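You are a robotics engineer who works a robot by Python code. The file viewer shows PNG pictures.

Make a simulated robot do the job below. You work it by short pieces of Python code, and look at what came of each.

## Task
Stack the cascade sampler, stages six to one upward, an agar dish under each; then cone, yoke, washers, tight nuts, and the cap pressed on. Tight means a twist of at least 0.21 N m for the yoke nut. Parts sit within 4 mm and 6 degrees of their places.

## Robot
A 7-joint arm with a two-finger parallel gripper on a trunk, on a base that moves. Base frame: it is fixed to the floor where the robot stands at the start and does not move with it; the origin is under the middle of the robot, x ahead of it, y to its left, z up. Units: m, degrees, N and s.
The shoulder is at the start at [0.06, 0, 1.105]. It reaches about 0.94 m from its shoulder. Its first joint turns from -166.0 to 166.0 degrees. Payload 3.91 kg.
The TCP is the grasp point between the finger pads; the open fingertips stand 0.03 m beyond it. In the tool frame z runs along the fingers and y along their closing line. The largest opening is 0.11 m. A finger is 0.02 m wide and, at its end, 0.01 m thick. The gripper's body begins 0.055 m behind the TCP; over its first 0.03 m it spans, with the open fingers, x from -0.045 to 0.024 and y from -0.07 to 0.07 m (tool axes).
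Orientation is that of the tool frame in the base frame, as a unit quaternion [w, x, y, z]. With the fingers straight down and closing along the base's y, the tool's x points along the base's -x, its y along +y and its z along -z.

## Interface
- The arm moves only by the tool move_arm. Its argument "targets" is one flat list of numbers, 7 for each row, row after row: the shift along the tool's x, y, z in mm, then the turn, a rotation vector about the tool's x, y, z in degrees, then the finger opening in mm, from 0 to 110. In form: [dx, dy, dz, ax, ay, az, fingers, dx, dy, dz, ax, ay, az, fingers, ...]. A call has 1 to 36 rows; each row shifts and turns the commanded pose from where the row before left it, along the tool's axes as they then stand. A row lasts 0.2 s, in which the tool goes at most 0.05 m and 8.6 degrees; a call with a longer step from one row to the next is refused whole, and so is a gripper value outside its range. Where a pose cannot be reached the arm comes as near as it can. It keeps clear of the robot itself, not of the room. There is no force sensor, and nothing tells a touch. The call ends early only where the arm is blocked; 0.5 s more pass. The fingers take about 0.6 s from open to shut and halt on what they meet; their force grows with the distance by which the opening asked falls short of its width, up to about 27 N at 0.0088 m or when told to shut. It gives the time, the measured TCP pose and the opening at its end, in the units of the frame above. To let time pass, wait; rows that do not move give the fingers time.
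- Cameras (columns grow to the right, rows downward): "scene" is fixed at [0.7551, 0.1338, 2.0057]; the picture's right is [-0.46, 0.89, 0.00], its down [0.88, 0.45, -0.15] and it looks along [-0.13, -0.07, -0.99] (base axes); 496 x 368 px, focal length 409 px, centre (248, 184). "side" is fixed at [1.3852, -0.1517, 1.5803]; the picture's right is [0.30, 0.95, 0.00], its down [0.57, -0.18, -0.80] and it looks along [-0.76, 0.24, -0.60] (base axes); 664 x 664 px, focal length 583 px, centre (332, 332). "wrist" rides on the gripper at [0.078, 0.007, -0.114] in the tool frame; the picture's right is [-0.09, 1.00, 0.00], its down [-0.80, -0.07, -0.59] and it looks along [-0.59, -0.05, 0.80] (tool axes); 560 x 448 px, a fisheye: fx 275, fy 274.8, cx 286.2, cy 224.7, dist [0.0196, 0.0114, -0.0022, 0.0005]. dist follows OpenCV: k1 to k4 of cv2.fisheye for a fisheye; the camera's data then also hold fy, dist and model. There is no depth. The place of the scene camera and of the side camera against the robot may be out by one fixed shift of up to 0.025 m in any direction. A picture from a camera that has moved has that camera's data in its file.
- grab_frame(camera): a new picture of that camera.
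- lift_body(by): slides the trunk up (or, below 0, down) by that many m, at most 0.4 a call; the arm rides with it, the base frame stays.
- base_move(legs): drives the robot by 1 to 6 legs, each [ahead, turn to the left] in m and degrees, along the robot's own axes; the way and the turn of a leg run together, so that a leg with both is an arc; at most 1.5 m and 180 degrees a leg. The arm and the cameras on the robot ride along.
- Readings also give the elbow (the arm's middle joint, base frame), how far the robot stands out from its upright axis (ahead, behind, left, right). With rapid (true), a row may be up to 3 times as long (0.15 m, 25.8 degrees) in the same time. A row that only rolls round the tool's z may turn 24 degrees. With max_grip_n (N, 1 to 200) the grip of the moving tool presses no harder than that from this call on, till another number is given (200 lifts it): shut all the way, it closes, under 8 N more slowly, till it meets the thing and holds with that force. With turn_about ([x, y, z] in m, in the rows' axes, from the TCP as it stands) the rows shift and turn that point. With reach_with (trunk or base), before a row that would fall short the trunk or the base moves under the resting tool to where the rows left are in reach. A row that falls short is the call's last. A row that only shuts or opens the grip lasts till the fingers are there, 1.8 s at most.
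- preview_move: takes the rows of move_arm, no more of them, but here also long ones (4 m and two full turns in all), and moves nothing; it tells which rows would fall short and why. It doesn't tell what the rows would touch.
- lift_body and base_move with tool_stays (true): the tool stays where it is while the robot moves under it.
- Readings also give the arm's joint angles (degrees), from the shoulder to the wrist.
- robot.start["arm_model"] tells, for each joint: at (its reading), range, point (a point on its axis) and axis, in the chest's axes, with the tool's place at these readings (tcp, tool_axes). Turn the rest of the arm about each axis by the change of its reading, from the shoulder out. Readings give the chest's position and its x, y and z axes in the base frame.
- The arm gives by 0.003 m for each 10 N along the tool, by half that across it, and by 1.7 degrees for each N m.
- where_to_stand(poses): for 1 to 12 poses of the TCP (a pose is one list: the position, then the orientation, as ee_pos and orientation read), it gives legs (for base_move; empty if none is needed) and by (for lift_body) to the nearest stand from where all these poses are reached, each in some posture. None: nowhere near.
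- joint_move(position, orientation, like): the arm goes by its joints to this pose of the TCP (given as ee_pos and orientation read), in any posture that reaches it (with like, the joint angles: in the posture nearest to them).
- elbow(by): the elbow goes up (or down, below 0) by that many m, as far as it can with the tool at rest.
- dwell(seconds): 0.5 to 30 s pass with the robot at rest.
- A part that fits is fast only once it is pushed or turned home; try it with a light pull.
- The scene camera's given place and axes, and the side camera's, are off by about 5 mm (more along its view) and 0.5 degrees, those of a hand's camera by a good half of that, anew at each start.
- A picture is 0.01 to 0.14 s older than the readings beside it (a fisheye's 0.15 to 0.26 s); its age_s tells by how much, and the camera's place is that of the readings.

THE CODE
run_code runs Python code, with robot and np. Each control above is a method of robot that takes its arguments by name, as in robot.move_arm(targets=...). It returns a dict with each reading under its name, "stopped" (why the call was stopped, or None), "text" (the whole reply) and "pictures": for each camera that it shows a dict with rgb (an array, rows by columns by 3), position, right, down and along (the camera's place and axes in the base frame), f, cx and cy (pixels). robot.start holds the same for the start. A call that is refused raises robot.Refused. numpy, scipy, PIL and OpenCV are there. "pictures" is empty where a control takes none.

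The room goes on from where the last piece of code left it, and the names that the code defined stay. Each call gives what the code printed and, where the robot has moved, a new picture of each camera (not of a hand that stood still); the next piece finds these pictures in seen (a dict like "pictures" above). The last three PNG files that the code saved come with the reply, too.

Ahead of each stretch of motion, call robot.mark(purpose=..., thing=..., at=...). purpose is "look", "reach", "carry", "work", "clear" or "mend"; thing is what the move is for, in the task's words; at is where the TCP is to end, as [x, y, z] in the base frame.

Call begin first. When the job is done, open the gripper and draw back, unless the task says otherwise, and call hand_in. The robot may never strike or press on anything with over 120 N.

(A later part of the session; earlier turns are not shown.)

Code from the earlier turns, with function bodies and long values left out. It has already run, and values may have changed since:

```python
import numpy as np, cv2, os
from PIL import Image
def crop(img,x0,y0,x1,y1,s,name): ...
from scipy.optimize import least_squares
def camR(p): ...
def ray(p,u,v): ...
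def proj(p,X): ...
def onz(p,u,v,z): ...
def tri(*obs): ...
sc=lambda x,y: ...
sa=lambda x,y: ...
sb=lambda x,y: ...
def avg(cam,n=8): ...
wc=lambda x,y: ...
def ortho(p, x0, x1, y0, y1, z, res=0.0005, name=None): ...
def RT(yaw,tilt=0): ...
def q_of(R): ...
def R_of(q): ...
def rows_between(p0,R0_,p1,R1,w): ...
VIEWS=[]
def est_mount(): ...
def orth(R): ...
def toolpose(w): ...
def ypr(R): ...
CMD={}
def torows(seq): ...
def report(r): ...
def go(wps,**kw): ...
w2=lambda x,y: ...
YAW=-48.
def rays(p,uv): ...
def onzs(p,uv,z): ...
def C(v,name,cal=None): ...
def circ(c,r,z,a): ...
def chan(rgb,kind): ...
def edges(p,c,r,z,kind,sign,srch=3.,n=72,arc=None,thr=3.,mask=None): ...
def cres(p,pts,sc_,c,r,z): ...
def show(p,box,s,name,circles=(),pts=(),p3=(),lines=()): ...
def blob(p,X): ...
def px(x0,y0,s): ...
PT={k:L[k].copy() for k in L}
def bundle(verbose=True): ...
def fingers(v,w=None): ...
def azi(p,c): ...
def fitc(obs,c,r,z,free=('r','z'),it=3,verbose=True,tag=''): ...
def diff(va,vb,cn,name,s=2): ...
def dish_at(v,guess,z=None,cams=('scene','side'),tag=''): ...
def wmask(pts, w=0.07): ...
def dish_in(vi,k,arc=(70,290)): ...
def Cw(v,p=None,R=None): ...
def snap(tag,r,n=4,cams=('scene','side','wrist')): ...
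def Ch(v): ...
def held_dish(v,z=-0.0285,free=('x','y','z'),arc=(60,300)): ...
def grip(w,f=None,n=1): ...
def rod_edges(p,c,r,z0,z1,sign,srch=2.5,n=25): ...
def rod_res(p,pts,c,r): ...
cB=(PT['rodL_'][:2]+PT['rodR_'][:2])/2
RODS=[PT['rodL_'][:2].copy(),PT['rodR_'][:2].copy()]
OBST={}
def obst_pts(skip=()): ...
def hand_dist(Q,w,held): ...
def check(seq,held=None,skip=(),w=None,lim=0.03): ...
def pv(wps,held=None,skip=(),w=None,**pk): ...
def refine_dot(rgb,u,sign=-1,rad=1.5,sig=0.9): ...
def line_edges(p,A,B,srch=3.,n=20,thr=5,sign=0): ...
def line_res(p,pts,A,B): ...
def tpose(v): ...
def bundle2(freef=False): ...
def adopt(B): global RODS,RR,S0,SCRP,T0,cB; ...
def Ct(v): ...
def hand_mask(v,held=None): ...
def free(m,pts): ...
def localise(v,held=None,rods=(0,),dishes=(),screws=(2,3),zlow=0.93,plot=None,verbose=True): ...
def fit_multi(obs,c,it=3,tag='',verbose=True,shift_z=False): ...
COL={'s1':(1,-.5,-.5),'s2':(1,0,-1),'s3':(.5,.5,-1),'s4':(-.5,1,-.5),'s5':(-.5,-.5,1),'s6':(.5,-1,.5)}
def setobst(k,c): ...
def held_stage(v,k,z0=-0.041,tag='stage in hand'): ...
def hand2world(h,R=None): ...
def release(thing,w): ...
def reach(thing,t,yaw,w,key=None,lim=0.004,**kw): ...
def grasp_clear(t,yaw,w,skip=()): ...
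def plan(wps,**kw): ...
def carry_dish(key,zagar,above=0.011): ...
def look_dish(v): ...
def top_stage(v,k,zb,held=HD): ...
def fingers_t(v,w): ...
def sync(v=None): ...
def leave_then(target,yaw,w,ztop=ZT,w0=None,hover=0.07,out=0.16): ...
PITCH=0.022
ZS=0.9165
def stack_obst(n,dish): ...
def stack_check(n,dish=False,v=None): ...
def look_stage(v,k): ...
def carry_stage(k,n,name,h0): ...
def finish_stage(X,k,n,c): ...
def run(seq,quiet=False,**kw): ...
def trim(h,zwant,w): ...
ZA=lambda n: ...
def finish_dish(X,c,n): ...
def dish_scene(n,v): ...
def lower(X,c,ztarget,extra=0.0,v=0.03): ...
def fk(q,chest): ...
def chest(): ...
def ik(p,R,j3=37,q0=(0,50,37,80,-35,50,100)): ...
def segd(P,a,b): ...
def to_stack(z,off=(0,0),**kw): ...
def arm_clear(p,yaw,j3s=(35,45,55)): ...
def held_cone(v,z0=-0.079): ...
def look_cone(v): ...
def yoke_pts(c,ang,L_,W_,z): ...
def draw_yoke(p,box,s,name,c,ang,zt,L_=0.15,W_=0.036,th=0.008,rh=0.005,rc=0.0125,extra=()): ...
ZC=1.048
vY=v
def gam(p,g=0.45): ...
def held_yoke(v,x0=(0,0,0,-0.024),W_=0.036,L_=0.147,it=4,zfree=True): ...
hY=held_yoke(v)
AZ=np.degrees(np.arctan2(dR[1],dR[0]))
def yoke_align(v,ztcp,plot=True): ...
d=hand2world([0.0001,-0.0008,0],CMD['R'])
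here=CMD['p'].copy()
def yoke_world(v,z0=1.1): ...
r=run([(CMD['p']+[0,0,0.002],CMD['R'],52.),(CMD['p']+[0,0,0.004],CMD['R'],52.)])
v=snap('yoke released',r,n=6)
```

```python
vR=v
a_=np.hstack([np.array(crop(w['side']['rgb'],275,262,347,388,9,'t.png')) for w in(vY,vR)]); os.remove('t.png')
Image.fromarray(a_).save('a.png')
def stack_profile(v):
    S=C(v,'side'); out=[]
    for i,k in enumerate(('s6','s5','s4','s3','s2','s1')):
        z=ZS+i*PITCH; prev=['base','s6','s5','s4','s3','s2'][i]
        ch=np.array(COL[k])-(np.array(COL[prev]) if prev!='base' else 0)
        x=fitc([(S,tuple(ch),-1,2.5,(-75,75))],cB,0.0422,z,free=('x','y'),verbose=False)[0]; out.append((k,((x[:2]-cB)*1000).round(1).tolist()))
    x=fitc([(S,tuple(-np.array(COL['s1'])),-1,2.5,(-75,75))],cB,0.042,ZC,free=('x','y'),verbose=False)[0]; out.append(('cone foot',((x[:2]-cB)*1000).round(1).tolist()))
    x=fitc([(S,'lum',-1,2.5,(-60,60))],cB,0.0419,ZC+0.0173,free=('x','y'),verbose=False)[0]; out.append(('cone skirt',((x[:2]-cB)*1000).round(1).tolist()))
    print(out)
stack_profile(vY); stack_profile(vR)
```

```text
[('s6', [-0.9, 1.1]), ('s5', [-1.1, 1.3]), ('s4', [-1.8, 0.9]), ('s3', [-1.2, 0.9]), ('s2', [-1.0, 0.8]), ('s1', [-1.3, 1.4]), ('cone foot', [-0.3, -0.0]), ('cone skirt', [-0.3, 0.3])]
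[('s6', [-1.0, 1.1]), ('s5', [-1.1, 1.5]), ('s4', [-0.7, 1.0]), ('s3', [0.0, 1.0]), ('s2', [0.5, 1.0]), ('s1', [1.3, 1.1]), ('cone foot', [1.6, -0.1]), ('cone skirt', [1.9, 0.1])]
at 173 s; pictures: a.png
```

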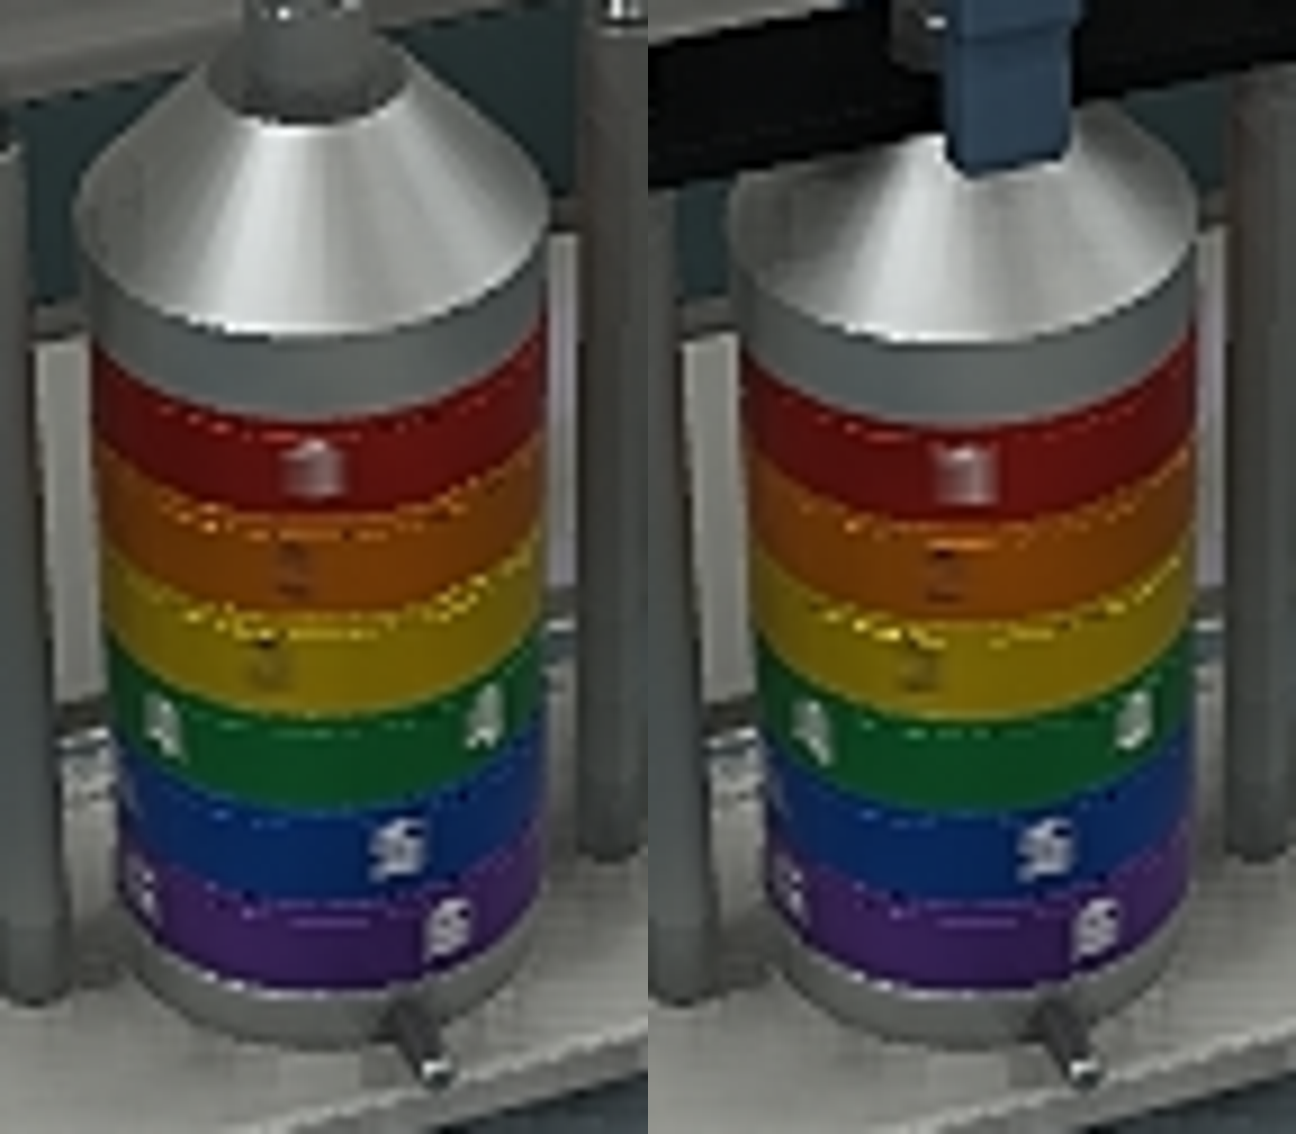

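```python
import inspect
v=VIEWS[-1]
Image.fromarray(cv2.resize(v['side']['rgb'],None,fx=1.5,fy=1.5,interpolation=cv2.INTER_CUBIC)).save('a.png')
Image.fromarray(cv2.resize(v['wrist']['rgb'],None,fx=2,fy=2,interpolation=cv2.INTER_CUBIC)).save('b.png')
Image.fromarray(cv2.resize(v['scene']['rgb'],None,fx=2,fy=2,interpolation=cv2.INTER_CUBIC)).save('c.png')
```

```text
at 173 s; pictures: a.png, b.png, c.png
```

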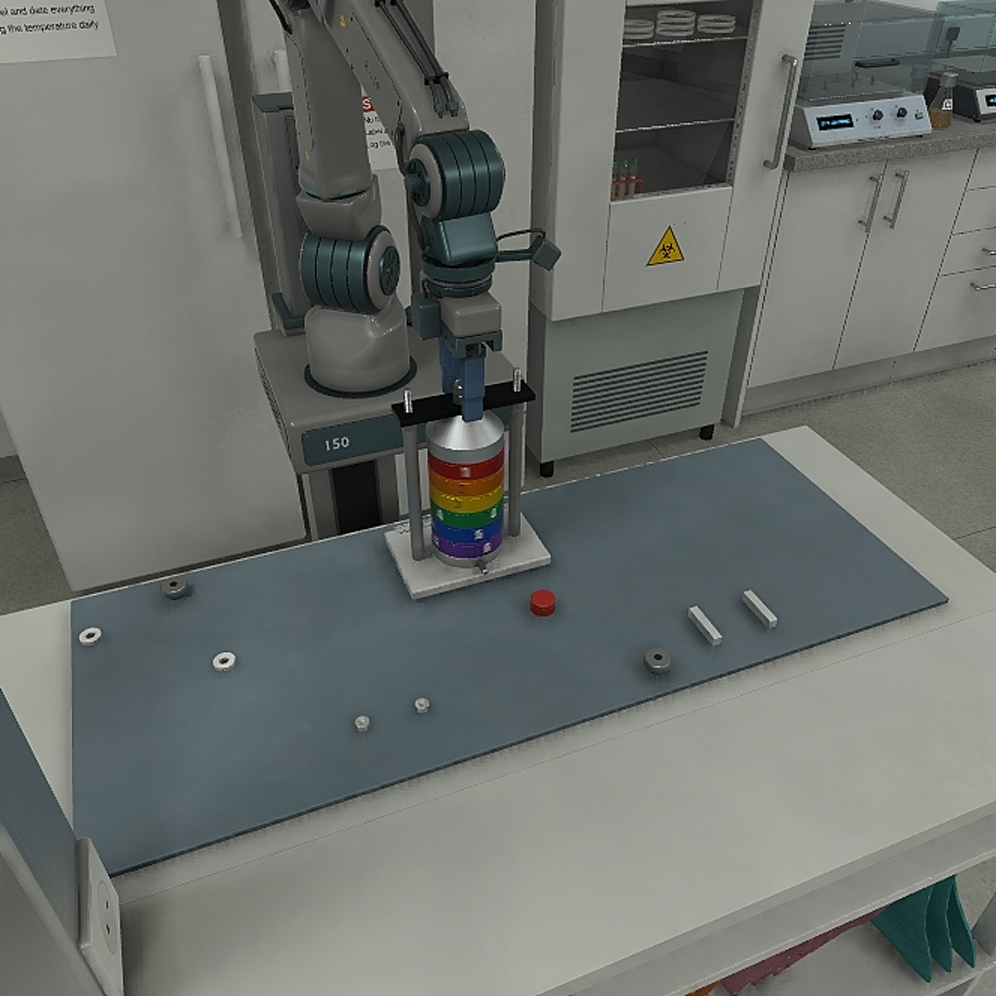

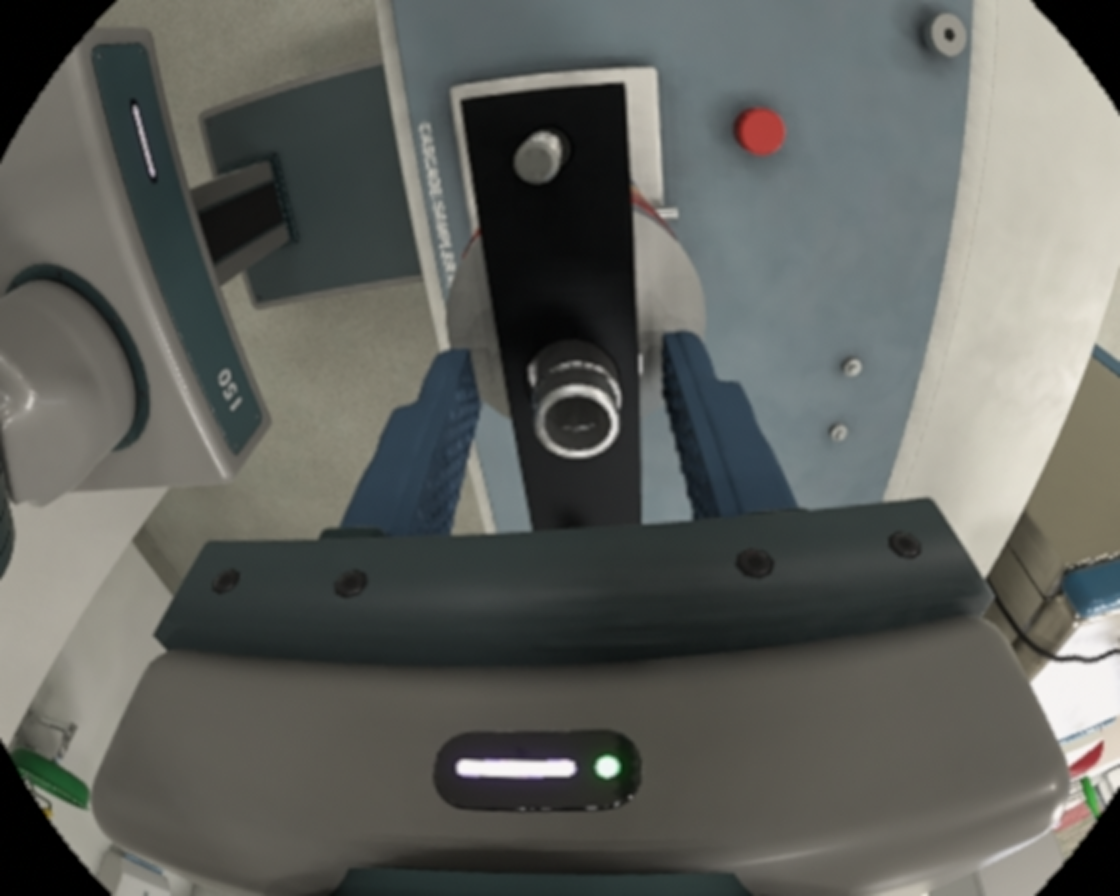

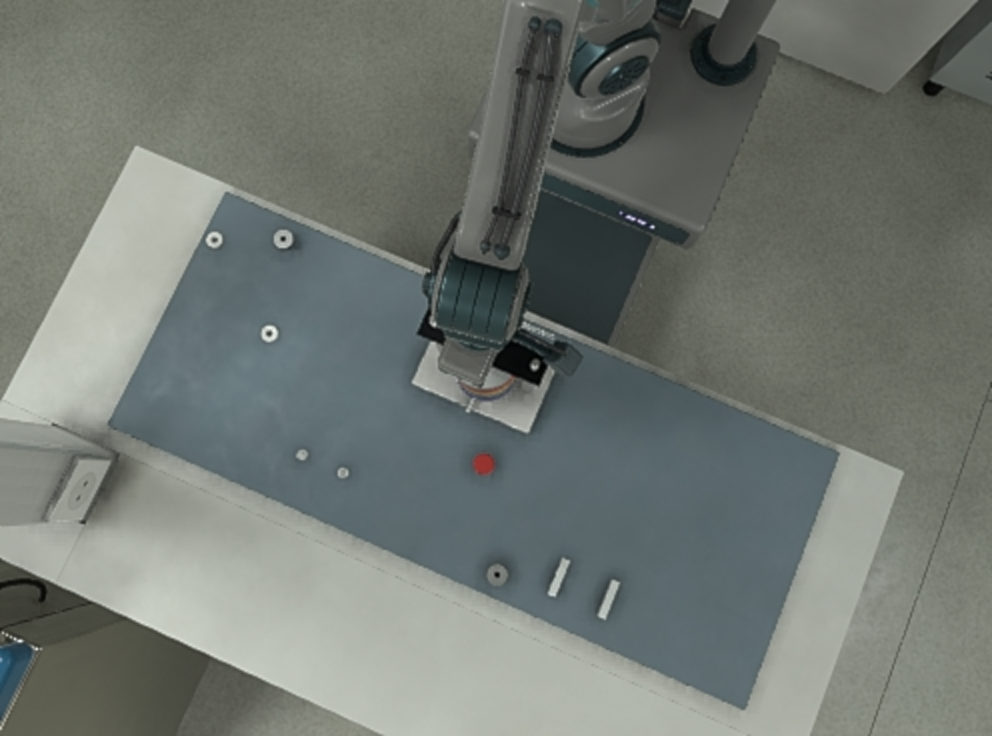

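```python
def tile(items,size=300,half=22):
    ims=[]
    for cam,X in items:
        u=proj(cam,np.array(X)); 
        H,W_=cam['rgb'].shape[:2]
        M=np.array([[size/(2*half),0,-(u[0]-half)*size/(2*half)],[0,size/(2*half),-(u[1]-half)*size/(2*half)]])
        ims.append(cv2.warpAffine(cam['rgb'],M,(size,size),flags=cv2.INTER_CUBIC))
    return np.hstack(ims)
def vis(name):
    out=[]
    for i,v in enumerate(VIEWS):
        if 'cp' not in v: continue
        W=Cw(v); X=PT[name]; u=proj(W,X); d=np.linalg.norm(X-W['position'])
        if 10<u[0]<550 and 10<u[1]<270: out.append((round(d,3),i,u.round(0).tolist(), round(float(np.degrees(np.arcsin((W['position'][2]-X[2])/d))))))
    return sorted(out)[:8]
for n in ['w1','w2','nutA','nutB','cap']: print(n,vis(n))
```

```text
w1 [(np.float64(0.189), 43, [93.0, 152.0], 47), (np.float64(0.19), 44, [90.0, 150.0], 47), (np.float64(0.343), 55, [68.0, 250.0], 31), (np.float64(0.345), 56, [67.0, 250.0], 31), (np.float64(0.498), 1, [134.0, 145.0], 54), (np.float64(0.56), 0, [184.0, 235.0], 46)]
w2 [(np.float64(0.142), 43, [336.0, 26.0], 79), (np.float64(0.142), 44, [332.0, 22.0], 80), (np.float64(0.231), 55, [164.0, 201.0], 51), (np.float64(0.232), 47, [22.0, 149.0], 36), (np.float64(0.232), 48, [22.0, 149.0], 36), (np.float64(0.232), 56, [162.0, 201.0], 50), (np.float64(0.473), 1, [214.0, 181.0], 59), (np.float64(0.511), 57, [231.0, 265.0], 44)]
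nutA [(np.float64(0.288), 55, [34.0, 177.0], 35), (np.float64(0.289), 56, [33.0, 178.0], 35), (np.float64(0.438), 1, [173.0, 115.0], 64), (np.float64(0.497), 0, [220.0, 217.0], 52), (np.float64(0.51), 58, [157.0, 258.0], 40), (np.float64(0.518), 57, [161.0, 253.0], 41)]
nutB [(np.float64(0.171), 40, [373.0, 234.0], 48), (np.float64(0.172), 39, [375.0, 239.0], 47), (np.float64(0.331), 12, [546.0, 203.0], 31), (np.float64(0.333), 17, [542.0, 199.0], 32), (np.float64(0.333), 18, [542.0, 199.0], 32), (np.float64(0.333), 22, [541.0, 197.0], 33), (np.float64(0.34), 16, [536.0, 193.0], 34), (np.float64(0.342), 21, [533.0, 190.0], 35)]
cap [(np.float64(0.157), 39, [140.0, 162.0], 53), (np.float64(0.158), 40, [138.0, 157.0], 54), (np.float64(0.22), 9, [448.0, 205.0], 45), (np.float64(0.221), 8, [447.0, 204.0], 45), (np.float64(0.222), 13, [446.0, 202.0], 46), (np.float64(0.232), 12, [438.0, 193.0], 48), (np.float64(0.236), 17, [434.0, 189.0], 49), (np.float64(0.236), 18, [434.0, 189.0], 49)]
at 173 s; pictures: none, as the robot has not moved
```

```python
a=tile([(Cw(VIEWS[43]),PT['w1']),(Cw(VIEWS[43]),PT['w2']),(Cw(VIEWS[55]),PT['w2']),(Cw(VIEWS[47]),PT['w2'])],size=360,half=30)
b=tile([(Cw(VIEWS[39]),PT['nutB']),(Cw(VIEWS[55]),PT['nutA']),(Cw(VIEWS[12]),PT['nutB']),(Cw(VIEWS[39]),PT['cap'])],size=360,half=36)
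Sd=C(VIEWS[-1],'side')
c=tile([(Sd,PT['w1']),(Sd,PT['w2']),(Sd,PT['nutA']),(Sd,PT['nutB'])],size=360,half=16)
Image.fromarray(np.vstack([a,b,c])).save('a.png')
```

```text
at 173 s; pictures: a.png
```

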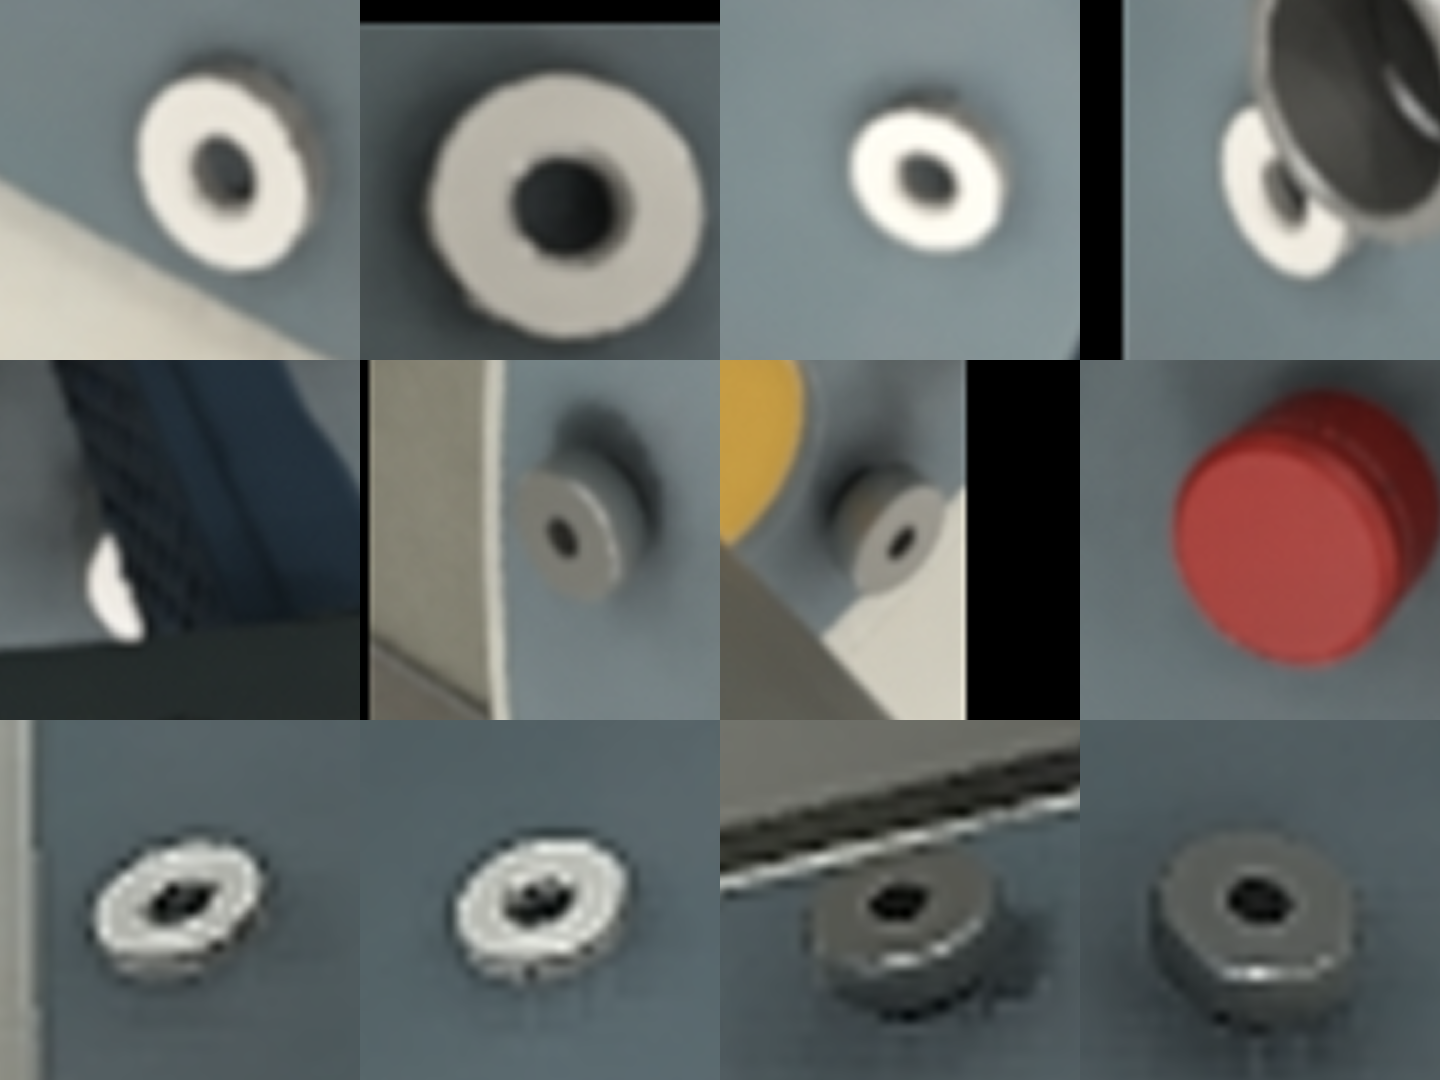

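```python
v=VIEWS[-1]; Sd=C(v,'side'); Sc=C(v,'scene')
WS={}
for n in ['w1','w2']:
    x,E=fitc([(Sd,'lum',-1,2,(70,290)),(Sc,'lum',-1,2,None)],PT[n],0.012,0.891,free=('x','y','r'),tag=n)
    WS[n]=x
    x2,E=fitc([(Sd,'lum',1,1.5,None),(Sc,'lum',1,1.5,None)],x[:2],0.0047,0.891,free=('x','y','r'),tag=n+' hole')
for i,n in [(43,'w1'),(43,'w2'),(55,'w2')]:
    W=Ct(VIEWS[i]) if 'tp' in VIEWS[i] else Cw(VIEWS[i])
    # first guess from blob
    u=proj(W,PT[n]); im=chan(W['rgb'],'lum'); y0,y1,x0,x1=max(int(u[1])-34,0),int(u[1])+34,max(int(u[0])-30,0),int(u[0])+34
    sub=im[y0:y1,x0:x1]; m=(sub>0.75*sub.max()).astype(np.uint8); nl,lab,st,cen=cv2.connectedComponentsWithStats(m)
    k=1+np.argmin([np.linalg.norm(cen[j]+[x0,y0]-u)+(1000 if st[j,4]<100 else 0) for j in range(1,nl)])
    c0=onz(W,*(cen[k]+[x0,y0]),0.891)
    x,E=fitc([(W,'lum',-1,3,None)],c0,0.012,0.891,free=('x','y','r'),tag=f'{i} {n} top')
    xh,E=fitc([(W,'lum',1,2,(-80,80))],x[:2],0.0047,0.891,free=('r',),tag='   hole')
    if n=='w1':
        xb,E=fitc([(W,'yel',-1,3,(-50,50))],x[:2],x[2],0.886,free=('z',),tag='   bottom')
        u=proj(W,np.r_[x[:2],0.891])
        show(W,(u[0]-30,u[1]-30,u[0]+30,u[1]+30),14,'a.png',circles=[(x[:2],x[2],x[3]),(x[:2],xh[2],x[3]),(x[:2],x[2],xb[3])])
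```

```text
w1 [ 0.6284 -0.3572  0.011   0.891 ] n 127 med 0.1 sd mm [0.13 0.1  0.08]
w1 hole [ 0.6288 -0.3568  0.0041  0.891 ] n 144 med 0.1 sd mm [0.13 0.1  0.08]
w2 [ 0.7073 -0.2241  0.0111  0.891 ] n 127 med 0.1 sd mm [0.12 0.08 0.07]
w2 hole [ 0.7077 -0.2242  0.0042  0.891 ] n 144 med 0.11 sd mm [0.12 0.12 0.09]
43 w1 top [ 0.6328 -0.3537  0.0107  0.891 ] n 72 med 0.08 sd mm [0.04 0.04 0.03]
   hole [ 0.6328 -0.3537  0.0045  0.891 ] n 40 med 0.2 sd mm [0.05]
   bottom [ 0.6328 -0.3537  0.0107  0.887 ] n 25 med 0.32 sd mm [0.16]
43 w2 top [ 0.7098 -0.2246  0.0107  0.891 ] n 72 med 0.1 sd mm [0.03 0.03 0.02]
   hole [ 0.7098 -0.2246  0.0043  0.891 ] n 40 med 0.2 sd mm [0.04]
55 w2 top [ 0.7101 -0.2221  0.0109  0.891 ] n 72 med 0.09 sd mm [0.05 0.05 0.04]
   hole [ 0.7101 -0.2221  0.0045  0.891 ] n 40 med 0.0 sd mm [0.05]
at 173 s; pictures: a.png
```

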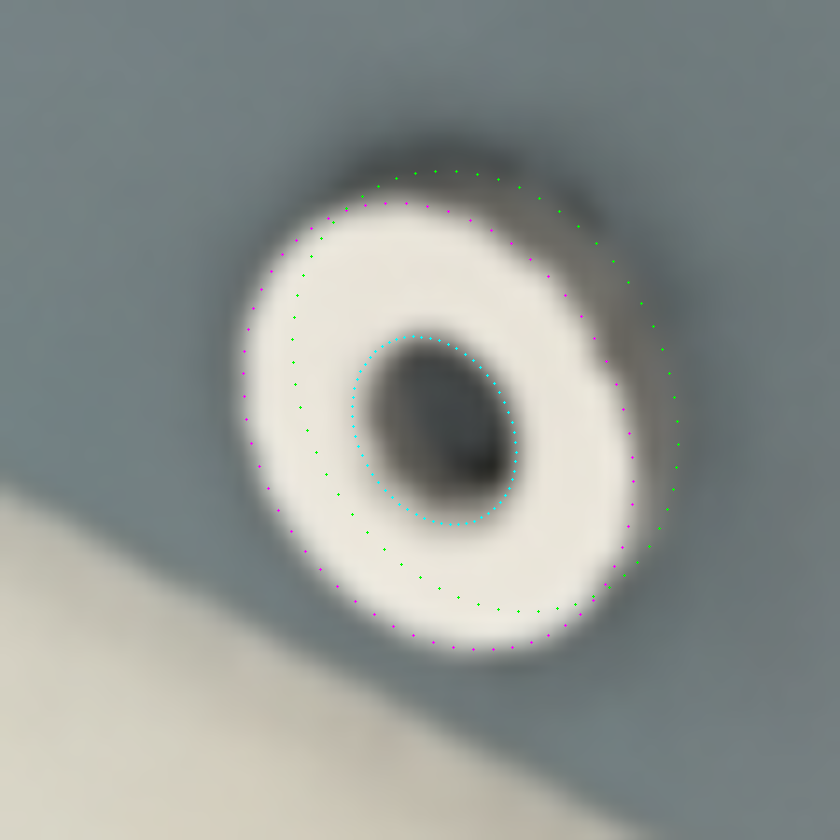

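```python
for i,v in enumerate(VIEWS):
    if 'cp' in v and (v['cp'][2]<1.0 or i>56):
        p,R=toolpose(v['wrist'])
        print(i,v['tag'],v['cp'],'camder-cmd',((p-v['cp'])*1000).round(1),'read-cmd',((v['p']-v['cp'])*1000).round(1),'w',round(v['w']*1000,1),v['cw'], None if 'tp' not in v else ((v['tp']-v['cp'])*1000).round(1))
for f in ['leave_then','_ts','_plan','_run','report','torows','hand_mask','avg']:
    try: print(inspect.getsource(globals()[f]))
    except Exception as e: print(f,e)
```

```text
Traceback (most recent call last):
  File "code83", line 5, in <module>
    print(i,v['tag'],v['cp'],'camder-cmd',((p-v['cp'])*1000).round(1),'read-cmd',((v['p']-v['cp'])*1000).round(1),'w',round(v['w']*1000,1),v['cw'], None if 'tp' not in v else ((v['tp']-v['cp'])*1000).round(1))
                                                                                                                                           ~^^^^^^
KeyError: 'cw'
at 173 s; pictures: none, as the robot has not moved
```

```python
for i,v in enumerate(VIEWS):
    if 'cp' in v and (v['cp'][2]<1.0 or i>56):
        p,R=toolpose(v['wrist'])
        print(i,v['tag'],v['cp'],'cam',((p-v['cp'])*1000).round(1),'read',((v['p']-v['cp'])*1000).round(1),'w',round(v['w']*1000,1),v.get('cw'), None if 'tp' not in v else ((v['tp']-v['cp'])*1000).round(1))
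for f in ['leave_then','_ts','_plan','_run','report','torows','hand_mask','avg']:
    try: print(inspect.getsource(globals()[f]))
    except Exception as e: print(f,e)
```

```text
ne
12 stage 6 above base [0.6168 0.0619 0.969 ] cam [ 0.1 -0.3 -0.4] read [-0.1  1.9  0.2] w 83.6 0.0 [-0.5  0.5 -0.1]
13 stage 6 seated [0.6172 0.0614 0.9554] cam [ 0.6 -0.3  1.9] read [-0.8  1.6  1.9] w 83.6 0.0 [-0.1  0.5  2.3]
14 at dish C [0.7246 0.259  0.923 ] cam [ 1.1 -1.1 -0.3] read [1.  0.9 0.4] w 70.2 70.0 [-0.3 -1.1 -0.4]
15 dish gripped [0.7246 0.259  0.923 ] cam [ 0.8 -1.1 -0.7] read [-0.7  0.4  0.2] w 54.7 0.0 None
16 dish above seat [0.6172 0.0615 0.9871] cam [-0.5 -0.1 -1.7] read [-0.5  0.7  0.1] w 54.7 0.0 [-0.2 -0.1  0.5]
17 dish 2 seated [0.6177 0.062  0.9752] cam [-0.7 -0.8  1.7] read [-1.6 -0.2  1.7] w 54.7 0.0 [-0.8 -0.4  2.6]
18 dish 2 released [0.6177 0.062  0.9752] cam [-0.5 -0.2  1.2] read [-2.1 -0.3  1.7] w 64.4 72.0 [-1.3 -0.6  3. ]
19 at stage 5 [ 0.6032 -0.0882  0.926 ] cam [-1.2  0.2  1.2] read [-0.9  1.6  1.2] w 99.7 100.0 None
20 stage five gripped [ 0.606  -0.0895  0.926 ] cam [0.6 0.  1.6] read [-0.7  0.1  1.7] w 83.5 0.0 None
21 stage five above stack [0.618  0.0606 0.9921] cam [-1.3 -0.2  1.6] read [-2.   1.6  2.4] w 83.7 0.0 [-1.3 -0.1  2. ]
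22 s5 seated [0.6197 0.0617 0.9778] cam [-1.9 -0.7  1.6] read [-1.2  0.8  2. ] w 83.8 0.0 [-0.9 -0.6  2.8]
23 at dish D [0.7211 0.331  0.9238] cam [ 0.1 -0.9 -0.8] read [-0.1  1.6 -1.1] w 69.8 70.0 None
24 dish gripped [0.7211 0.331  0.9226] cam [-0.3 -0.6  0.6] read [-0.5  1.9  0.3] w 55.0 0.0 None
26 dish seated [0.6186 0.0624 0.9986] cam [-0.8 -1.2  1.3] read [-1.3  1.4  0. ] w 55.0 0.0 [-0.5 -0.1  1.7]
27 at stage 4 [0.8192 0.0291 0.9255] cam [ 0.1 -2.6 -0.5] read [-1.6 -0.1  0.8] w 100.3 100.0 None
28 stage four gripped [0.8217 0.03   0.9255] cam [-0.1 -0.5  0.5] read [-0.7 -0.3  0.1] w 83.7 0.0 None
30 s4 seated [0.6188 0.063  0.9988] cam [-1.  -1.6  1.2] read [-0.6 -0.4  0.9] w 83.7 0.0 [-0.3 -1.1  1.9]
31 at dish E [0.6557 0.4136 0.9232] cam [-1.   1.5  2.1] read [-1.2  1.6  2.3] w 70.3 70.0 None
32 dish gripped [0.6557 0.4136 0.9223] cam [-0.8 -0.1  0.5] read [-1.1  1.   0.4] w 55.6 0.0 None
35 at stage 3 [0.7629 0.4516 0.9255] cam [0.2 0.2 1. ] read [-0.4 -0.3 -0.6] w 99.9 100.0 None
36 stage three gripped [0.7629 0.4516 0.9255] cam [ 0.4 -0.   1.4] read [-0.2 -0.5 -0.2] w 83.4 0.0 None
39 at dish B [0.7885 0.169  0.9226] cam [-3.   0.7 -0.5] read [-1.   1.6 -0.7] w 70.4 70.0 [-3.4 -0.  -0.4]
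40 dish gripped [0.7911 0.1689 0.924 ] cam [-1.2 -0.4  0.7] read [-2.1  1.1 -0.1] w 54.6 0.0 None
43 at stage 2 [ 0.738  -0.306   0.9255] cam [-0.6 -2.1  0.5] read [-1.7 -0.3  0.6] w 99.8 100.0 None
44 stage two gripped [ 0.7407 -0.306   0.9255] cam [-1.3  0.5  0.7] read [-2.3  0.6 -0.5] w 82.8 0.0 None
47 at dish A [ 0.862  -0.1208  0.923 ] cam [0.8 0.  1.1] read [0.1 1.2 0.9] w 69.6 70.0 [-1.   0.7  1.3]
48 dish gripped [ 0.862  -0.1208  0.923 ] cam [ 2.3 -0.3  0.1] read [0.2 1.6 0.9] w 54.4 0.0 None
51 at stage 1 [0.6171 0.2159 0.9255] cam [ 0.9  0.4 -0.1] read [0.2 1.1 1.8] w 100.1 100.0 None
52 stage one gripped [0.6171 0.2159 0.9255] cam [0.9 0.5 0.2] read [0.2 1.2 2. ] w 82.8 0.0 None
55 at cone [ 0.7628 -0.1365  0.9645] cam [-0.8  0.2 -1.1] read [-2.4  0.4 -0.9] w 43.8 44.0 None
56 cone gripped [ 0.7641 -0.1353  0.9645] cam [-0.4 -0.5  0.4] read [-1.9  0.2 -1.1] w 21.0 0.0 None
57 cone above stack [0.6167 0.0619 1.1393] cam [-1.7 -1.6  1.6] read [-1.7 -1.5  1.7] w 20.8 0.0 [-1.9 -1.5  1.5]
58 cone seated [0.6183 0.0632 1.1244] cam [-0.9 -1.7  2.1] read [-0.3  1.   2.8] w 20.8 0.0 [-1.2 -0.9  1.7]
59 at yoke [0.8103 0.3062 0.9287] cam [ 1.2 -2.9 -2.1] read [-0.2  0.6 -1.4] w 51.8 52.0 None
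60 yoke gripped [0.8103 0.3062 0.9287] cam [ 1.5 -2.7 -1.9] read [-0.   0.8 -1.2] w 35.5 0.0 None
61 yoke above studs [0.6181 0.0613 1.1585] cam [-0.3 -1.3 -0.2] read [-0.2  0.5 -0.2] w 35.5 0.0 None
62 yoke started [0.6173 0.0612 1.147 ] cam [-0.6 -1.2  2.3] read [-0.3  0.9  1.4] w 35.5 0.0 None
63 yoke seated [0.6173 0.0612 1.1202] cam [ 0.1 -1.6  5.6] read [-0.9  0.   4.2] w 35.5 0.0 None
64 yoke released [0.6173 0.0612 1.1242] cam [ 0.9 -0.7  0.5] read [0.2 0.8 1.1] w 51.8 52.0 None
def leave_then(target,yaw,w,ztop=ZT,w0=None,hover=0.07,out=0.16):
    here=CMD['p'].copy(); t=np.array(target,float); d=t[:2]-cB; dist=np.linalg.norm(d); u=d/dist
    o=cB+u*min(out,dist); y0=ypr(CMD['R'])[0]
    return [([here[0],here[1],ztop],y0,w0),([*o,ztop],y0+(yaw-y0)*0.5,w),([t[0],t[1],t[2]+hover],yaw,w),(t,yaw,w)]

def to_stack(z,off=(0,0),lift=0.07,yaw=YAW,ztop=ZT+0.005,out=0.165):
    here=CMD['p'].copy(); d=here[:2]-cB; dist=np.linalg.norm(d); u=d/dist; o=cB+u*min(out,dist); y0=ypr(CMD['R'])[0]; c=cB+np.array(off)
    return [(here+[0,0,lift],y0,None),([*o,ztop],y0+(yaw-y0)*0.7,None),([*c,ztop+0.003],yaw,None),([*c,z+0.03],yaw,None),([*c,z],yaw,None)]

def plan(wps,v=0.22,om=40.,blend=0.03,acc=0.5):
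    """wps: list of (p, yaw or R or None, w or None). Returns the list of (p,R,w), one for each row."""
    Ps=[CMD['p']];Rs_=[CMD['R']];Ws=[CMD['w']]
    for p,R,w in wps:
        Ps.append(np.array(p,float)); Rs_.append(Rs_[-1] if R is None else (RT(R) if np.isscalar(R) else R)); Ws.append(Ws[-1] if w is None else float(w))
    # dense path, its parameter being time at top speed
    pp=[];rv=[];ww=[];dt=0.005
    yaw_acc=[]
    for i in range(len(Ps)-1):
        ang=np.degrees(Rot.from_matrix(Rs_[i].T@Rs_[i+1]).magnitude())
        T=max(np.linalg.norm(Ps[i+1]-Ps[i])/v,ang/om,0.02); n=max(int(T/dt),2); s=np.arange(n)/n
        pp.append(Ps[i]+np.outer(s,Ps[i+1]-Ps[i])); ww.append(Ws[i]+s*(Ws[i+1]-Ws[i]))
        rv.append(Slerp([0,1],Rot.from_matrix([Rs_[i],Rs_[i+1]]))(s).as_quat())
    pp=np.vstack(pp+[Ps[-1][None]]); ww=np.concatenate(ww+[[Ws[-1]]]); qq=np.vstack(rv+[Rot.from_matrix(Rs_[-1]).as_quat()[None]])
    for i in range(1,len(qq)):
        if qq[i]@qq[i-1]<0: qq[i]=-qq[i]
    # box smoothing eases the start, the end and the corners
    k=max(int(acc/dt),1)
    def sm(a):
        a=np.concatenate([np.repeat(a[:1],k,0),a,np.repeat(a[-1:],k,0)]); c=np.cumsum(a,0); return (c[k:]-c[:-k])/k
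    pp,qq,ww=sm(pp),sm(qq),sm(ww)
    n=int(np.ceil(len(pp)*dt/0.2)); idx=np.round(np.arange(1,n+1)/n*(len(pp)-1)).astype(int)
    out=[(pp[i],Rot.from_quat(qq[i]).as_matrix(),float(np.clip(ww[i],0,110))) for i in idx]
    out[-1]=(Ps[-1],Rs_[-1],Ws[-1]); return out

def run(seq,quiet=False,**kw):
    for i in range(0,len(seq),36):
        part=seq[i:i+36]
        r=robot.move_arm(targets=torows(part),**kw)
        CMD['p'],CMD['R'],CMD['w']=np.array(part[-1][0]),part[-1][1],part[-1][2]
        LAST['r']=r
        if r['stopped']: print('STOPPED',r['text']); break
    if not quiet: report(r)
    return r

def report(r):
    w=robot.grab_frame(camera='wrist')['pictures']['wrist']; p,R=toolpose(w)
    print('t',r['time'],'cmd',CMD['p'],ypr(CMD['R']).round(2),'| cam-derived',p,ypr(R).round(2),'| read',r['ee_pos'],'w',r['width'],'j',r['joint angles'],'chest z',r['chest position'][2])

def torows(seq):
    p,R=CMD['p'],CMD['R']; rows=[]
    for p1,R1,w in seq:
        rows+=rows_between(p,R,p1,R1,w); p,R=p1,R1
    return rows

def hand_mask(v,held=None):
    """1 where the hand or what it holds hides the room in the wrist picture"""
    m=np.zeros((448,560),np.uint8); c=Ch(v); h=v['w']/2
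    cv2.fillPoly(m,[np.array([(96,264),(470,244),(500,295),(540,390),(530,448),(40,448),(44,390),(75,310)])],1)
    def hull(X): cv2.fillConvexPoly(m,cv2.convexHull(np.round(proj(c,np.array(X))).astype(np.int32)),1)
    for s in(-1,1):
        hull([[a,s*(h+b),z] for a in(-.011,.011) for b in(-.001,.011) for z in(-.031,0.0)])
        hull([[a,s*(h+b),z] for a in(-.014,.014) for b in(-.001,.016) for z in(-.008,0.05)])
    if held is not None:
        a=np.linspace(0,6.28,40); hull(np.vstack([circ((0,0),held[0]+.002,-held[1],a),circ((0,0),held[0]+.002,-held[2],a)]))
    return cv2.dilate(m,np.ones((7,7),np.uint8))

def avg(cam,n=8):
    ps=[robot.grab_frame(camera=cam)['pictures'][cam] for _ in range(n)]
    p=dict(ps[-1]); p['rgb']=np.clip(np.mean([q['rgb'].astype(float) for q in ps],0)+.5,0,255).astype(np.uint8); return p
at 173 s; pictures: none, as the robot has not moved
```

```python
uY=(np.array(RODS[0][:2])-np.array(RODS[1][:2])); uY/=np.linalg.norm(uY)
OBST['yoke']=[(*(cB+[0.001,0]+uY*s),0.0185,1.093,1.0995) for s in np.linspace(-0.06,0.06,13)]
t=np.array([0.7073+0.0012,-0.2242,0.9222])
print(grasp_clear(t,YAW,38,skip=('w2',)),arm_clear(t,YAW))
r=reach('washer',t,YAW,38)
vW=snap('at washer 2',r)
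H=Ch(vW)
Image.fromarray(cv2.resize(vW['wrist']['rgb'],None,fx=2,fy=2,interpolation=cv2.INTER_CUBIC)).save('a.png')
Sd=C(vW,'side'); u=proj(Sd,t-[0,0,0.02]); show(Sd,(u[0]-45,u[1]-45,u[0]+45,u[1]+35),10,'b.png')
```

```text
[] [[0.346, 0.229], [0.352, 0.234], [0.356, 0.237]]
clearances mm: [(('w2', 'fing'), np.float64(4.5), [0.708, -0.224, 0.922]), (('yoke', 'fing'), np.float64(7.0), [0.617, 0.061, 1.129]), (('stack', 'fing'), np.float64(9.9), [0.617, 0.061, 1.129])]
15 every row is in reach
t 176.0 cmd [ 0.7085 -0.2242  0.9222] [-48.   0.   0.] | cam-derived [ 0.7072 -0.2256  0.9237] [-47.99   0.07  -0.14] | read [0.7062, -0.2224, 0.9227] w 0.0375 j [52.4, 44.4, 30.6, 99.5, -30.5, 44.8, 45.4] chest z 1.1044
at 176 s; pictures: scene, wrist, side, a.png, b.png
```

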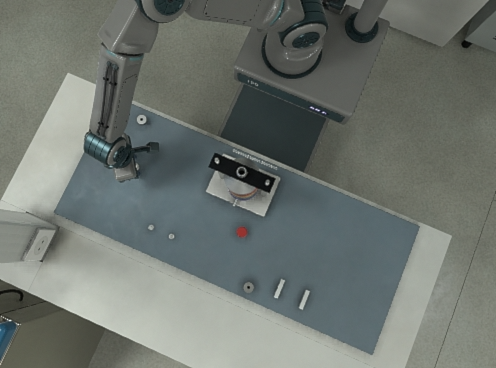

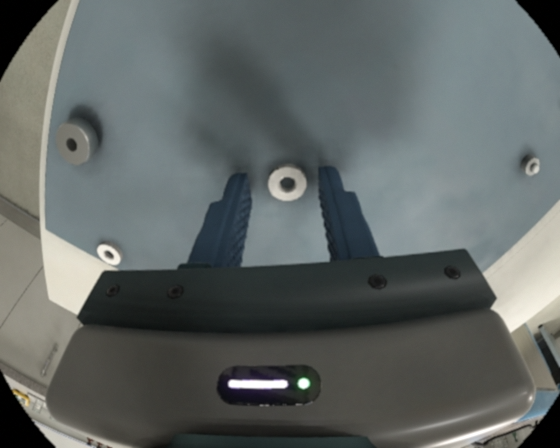

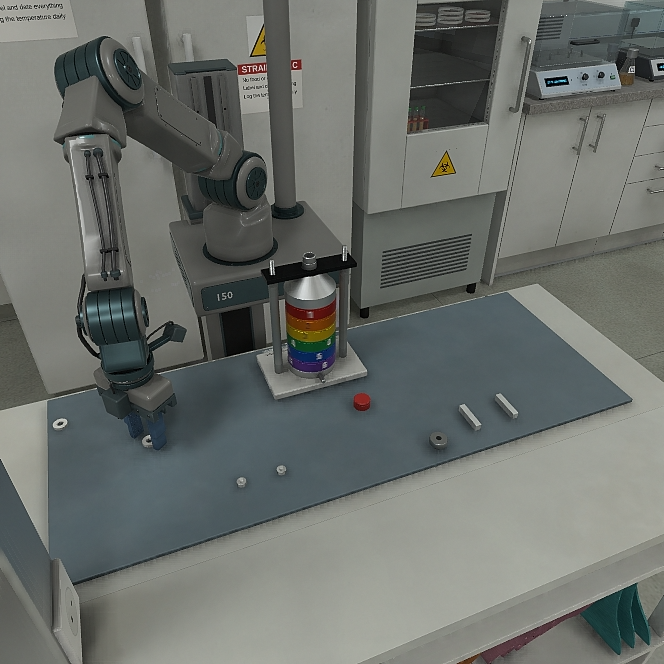

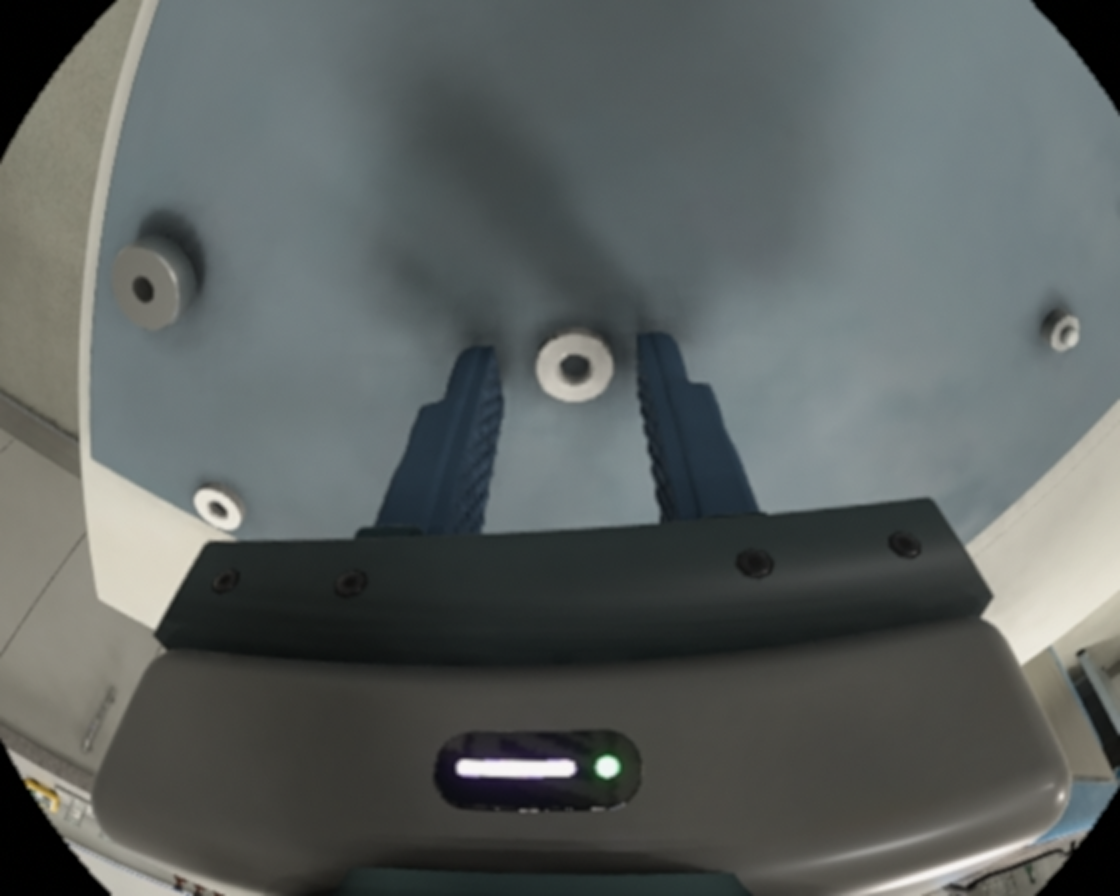

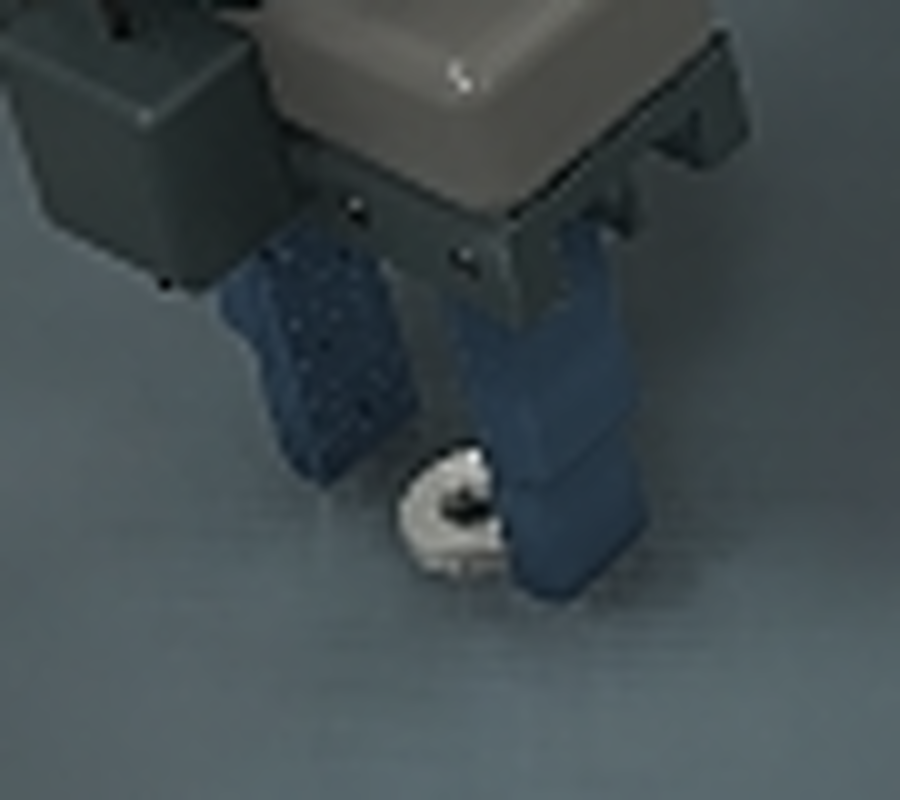

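```python
H=Ch(vW)
c0=onz(H,287.5,184,-0.0325)
for z in(-0.031,-0.0325,-0.034):
    x,E=fitc([(H,'lum',-1,3,None)],onz(H,287.5,184,z),0.011,z,free=('x','y','r'),tag='washer in hand')
# true hand pose from the screws in the side camera
Sd=C(vW,'side'); p,R=toolpose(vW['wrist'])
for k in (2,3):
    u0=proj(Sd,p+R@SCRP[k]); u=refine_dot(Sd['rgb'],u0,rad=2.0,sig=0.7); print(k,u0,u,u-u0)
J=np.array([(proj(Sd,p+R@SCRP[2]+d*1e-3)-proj(Sd,p+R@SCRP[2])) for d in np.eye(3)]).T; print(J)
show(H,(220,140,360,230),9,'a.png',circles=[(x[:2],x[2],x[3])],p3=[[a,s*vW['w']/2-0.0004,-0.0325] for a in(-.01,.01) for s in(-1,1)])
u=proj(Sd,p-[0,0,0.02]); show(Sd,(u[0]-30,u[1]-25,u[0]+30,u[1]+25),16,'b.png',p3=[p+R@np.array([a,s*(vW['w']/2+b),0.0325]) for a in(-.01,.01) for s in(-1,1) for b in (0,0.01)],circles=[(WS['w2'][:2],0.011,0.8905),(WS['w2'][:2],0.011,0.8862)])
```

```text
washer in hand [ 0.0001  0.0016  0.0107 -0.031 ] n 72 med 0.1 sd mm [0.04 0.04 0.03]
washer in hand [ 0.0009  0.0015  0.0108 -0.0325] n 72 med 0.1 sd mm [0.04 0.04 0.03]
washer in hand [ 0.0017  0.0014  0.011  -0.034 ] n 72 med 0.1 sd mm [0.04 0.04 0.03]
2 [136.0749 411.2145] [137.6249 411.3645] [1.55 0.15]
3 [146.8498 416.5995] [148.8498 416.4495] [ 2.   -0.15]
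[[ 0.0327  0.7402 -0.1423]
 [ 0.485  -0.1515 -0.5137]]
at 176 s; pictures: a.png, b.png
```

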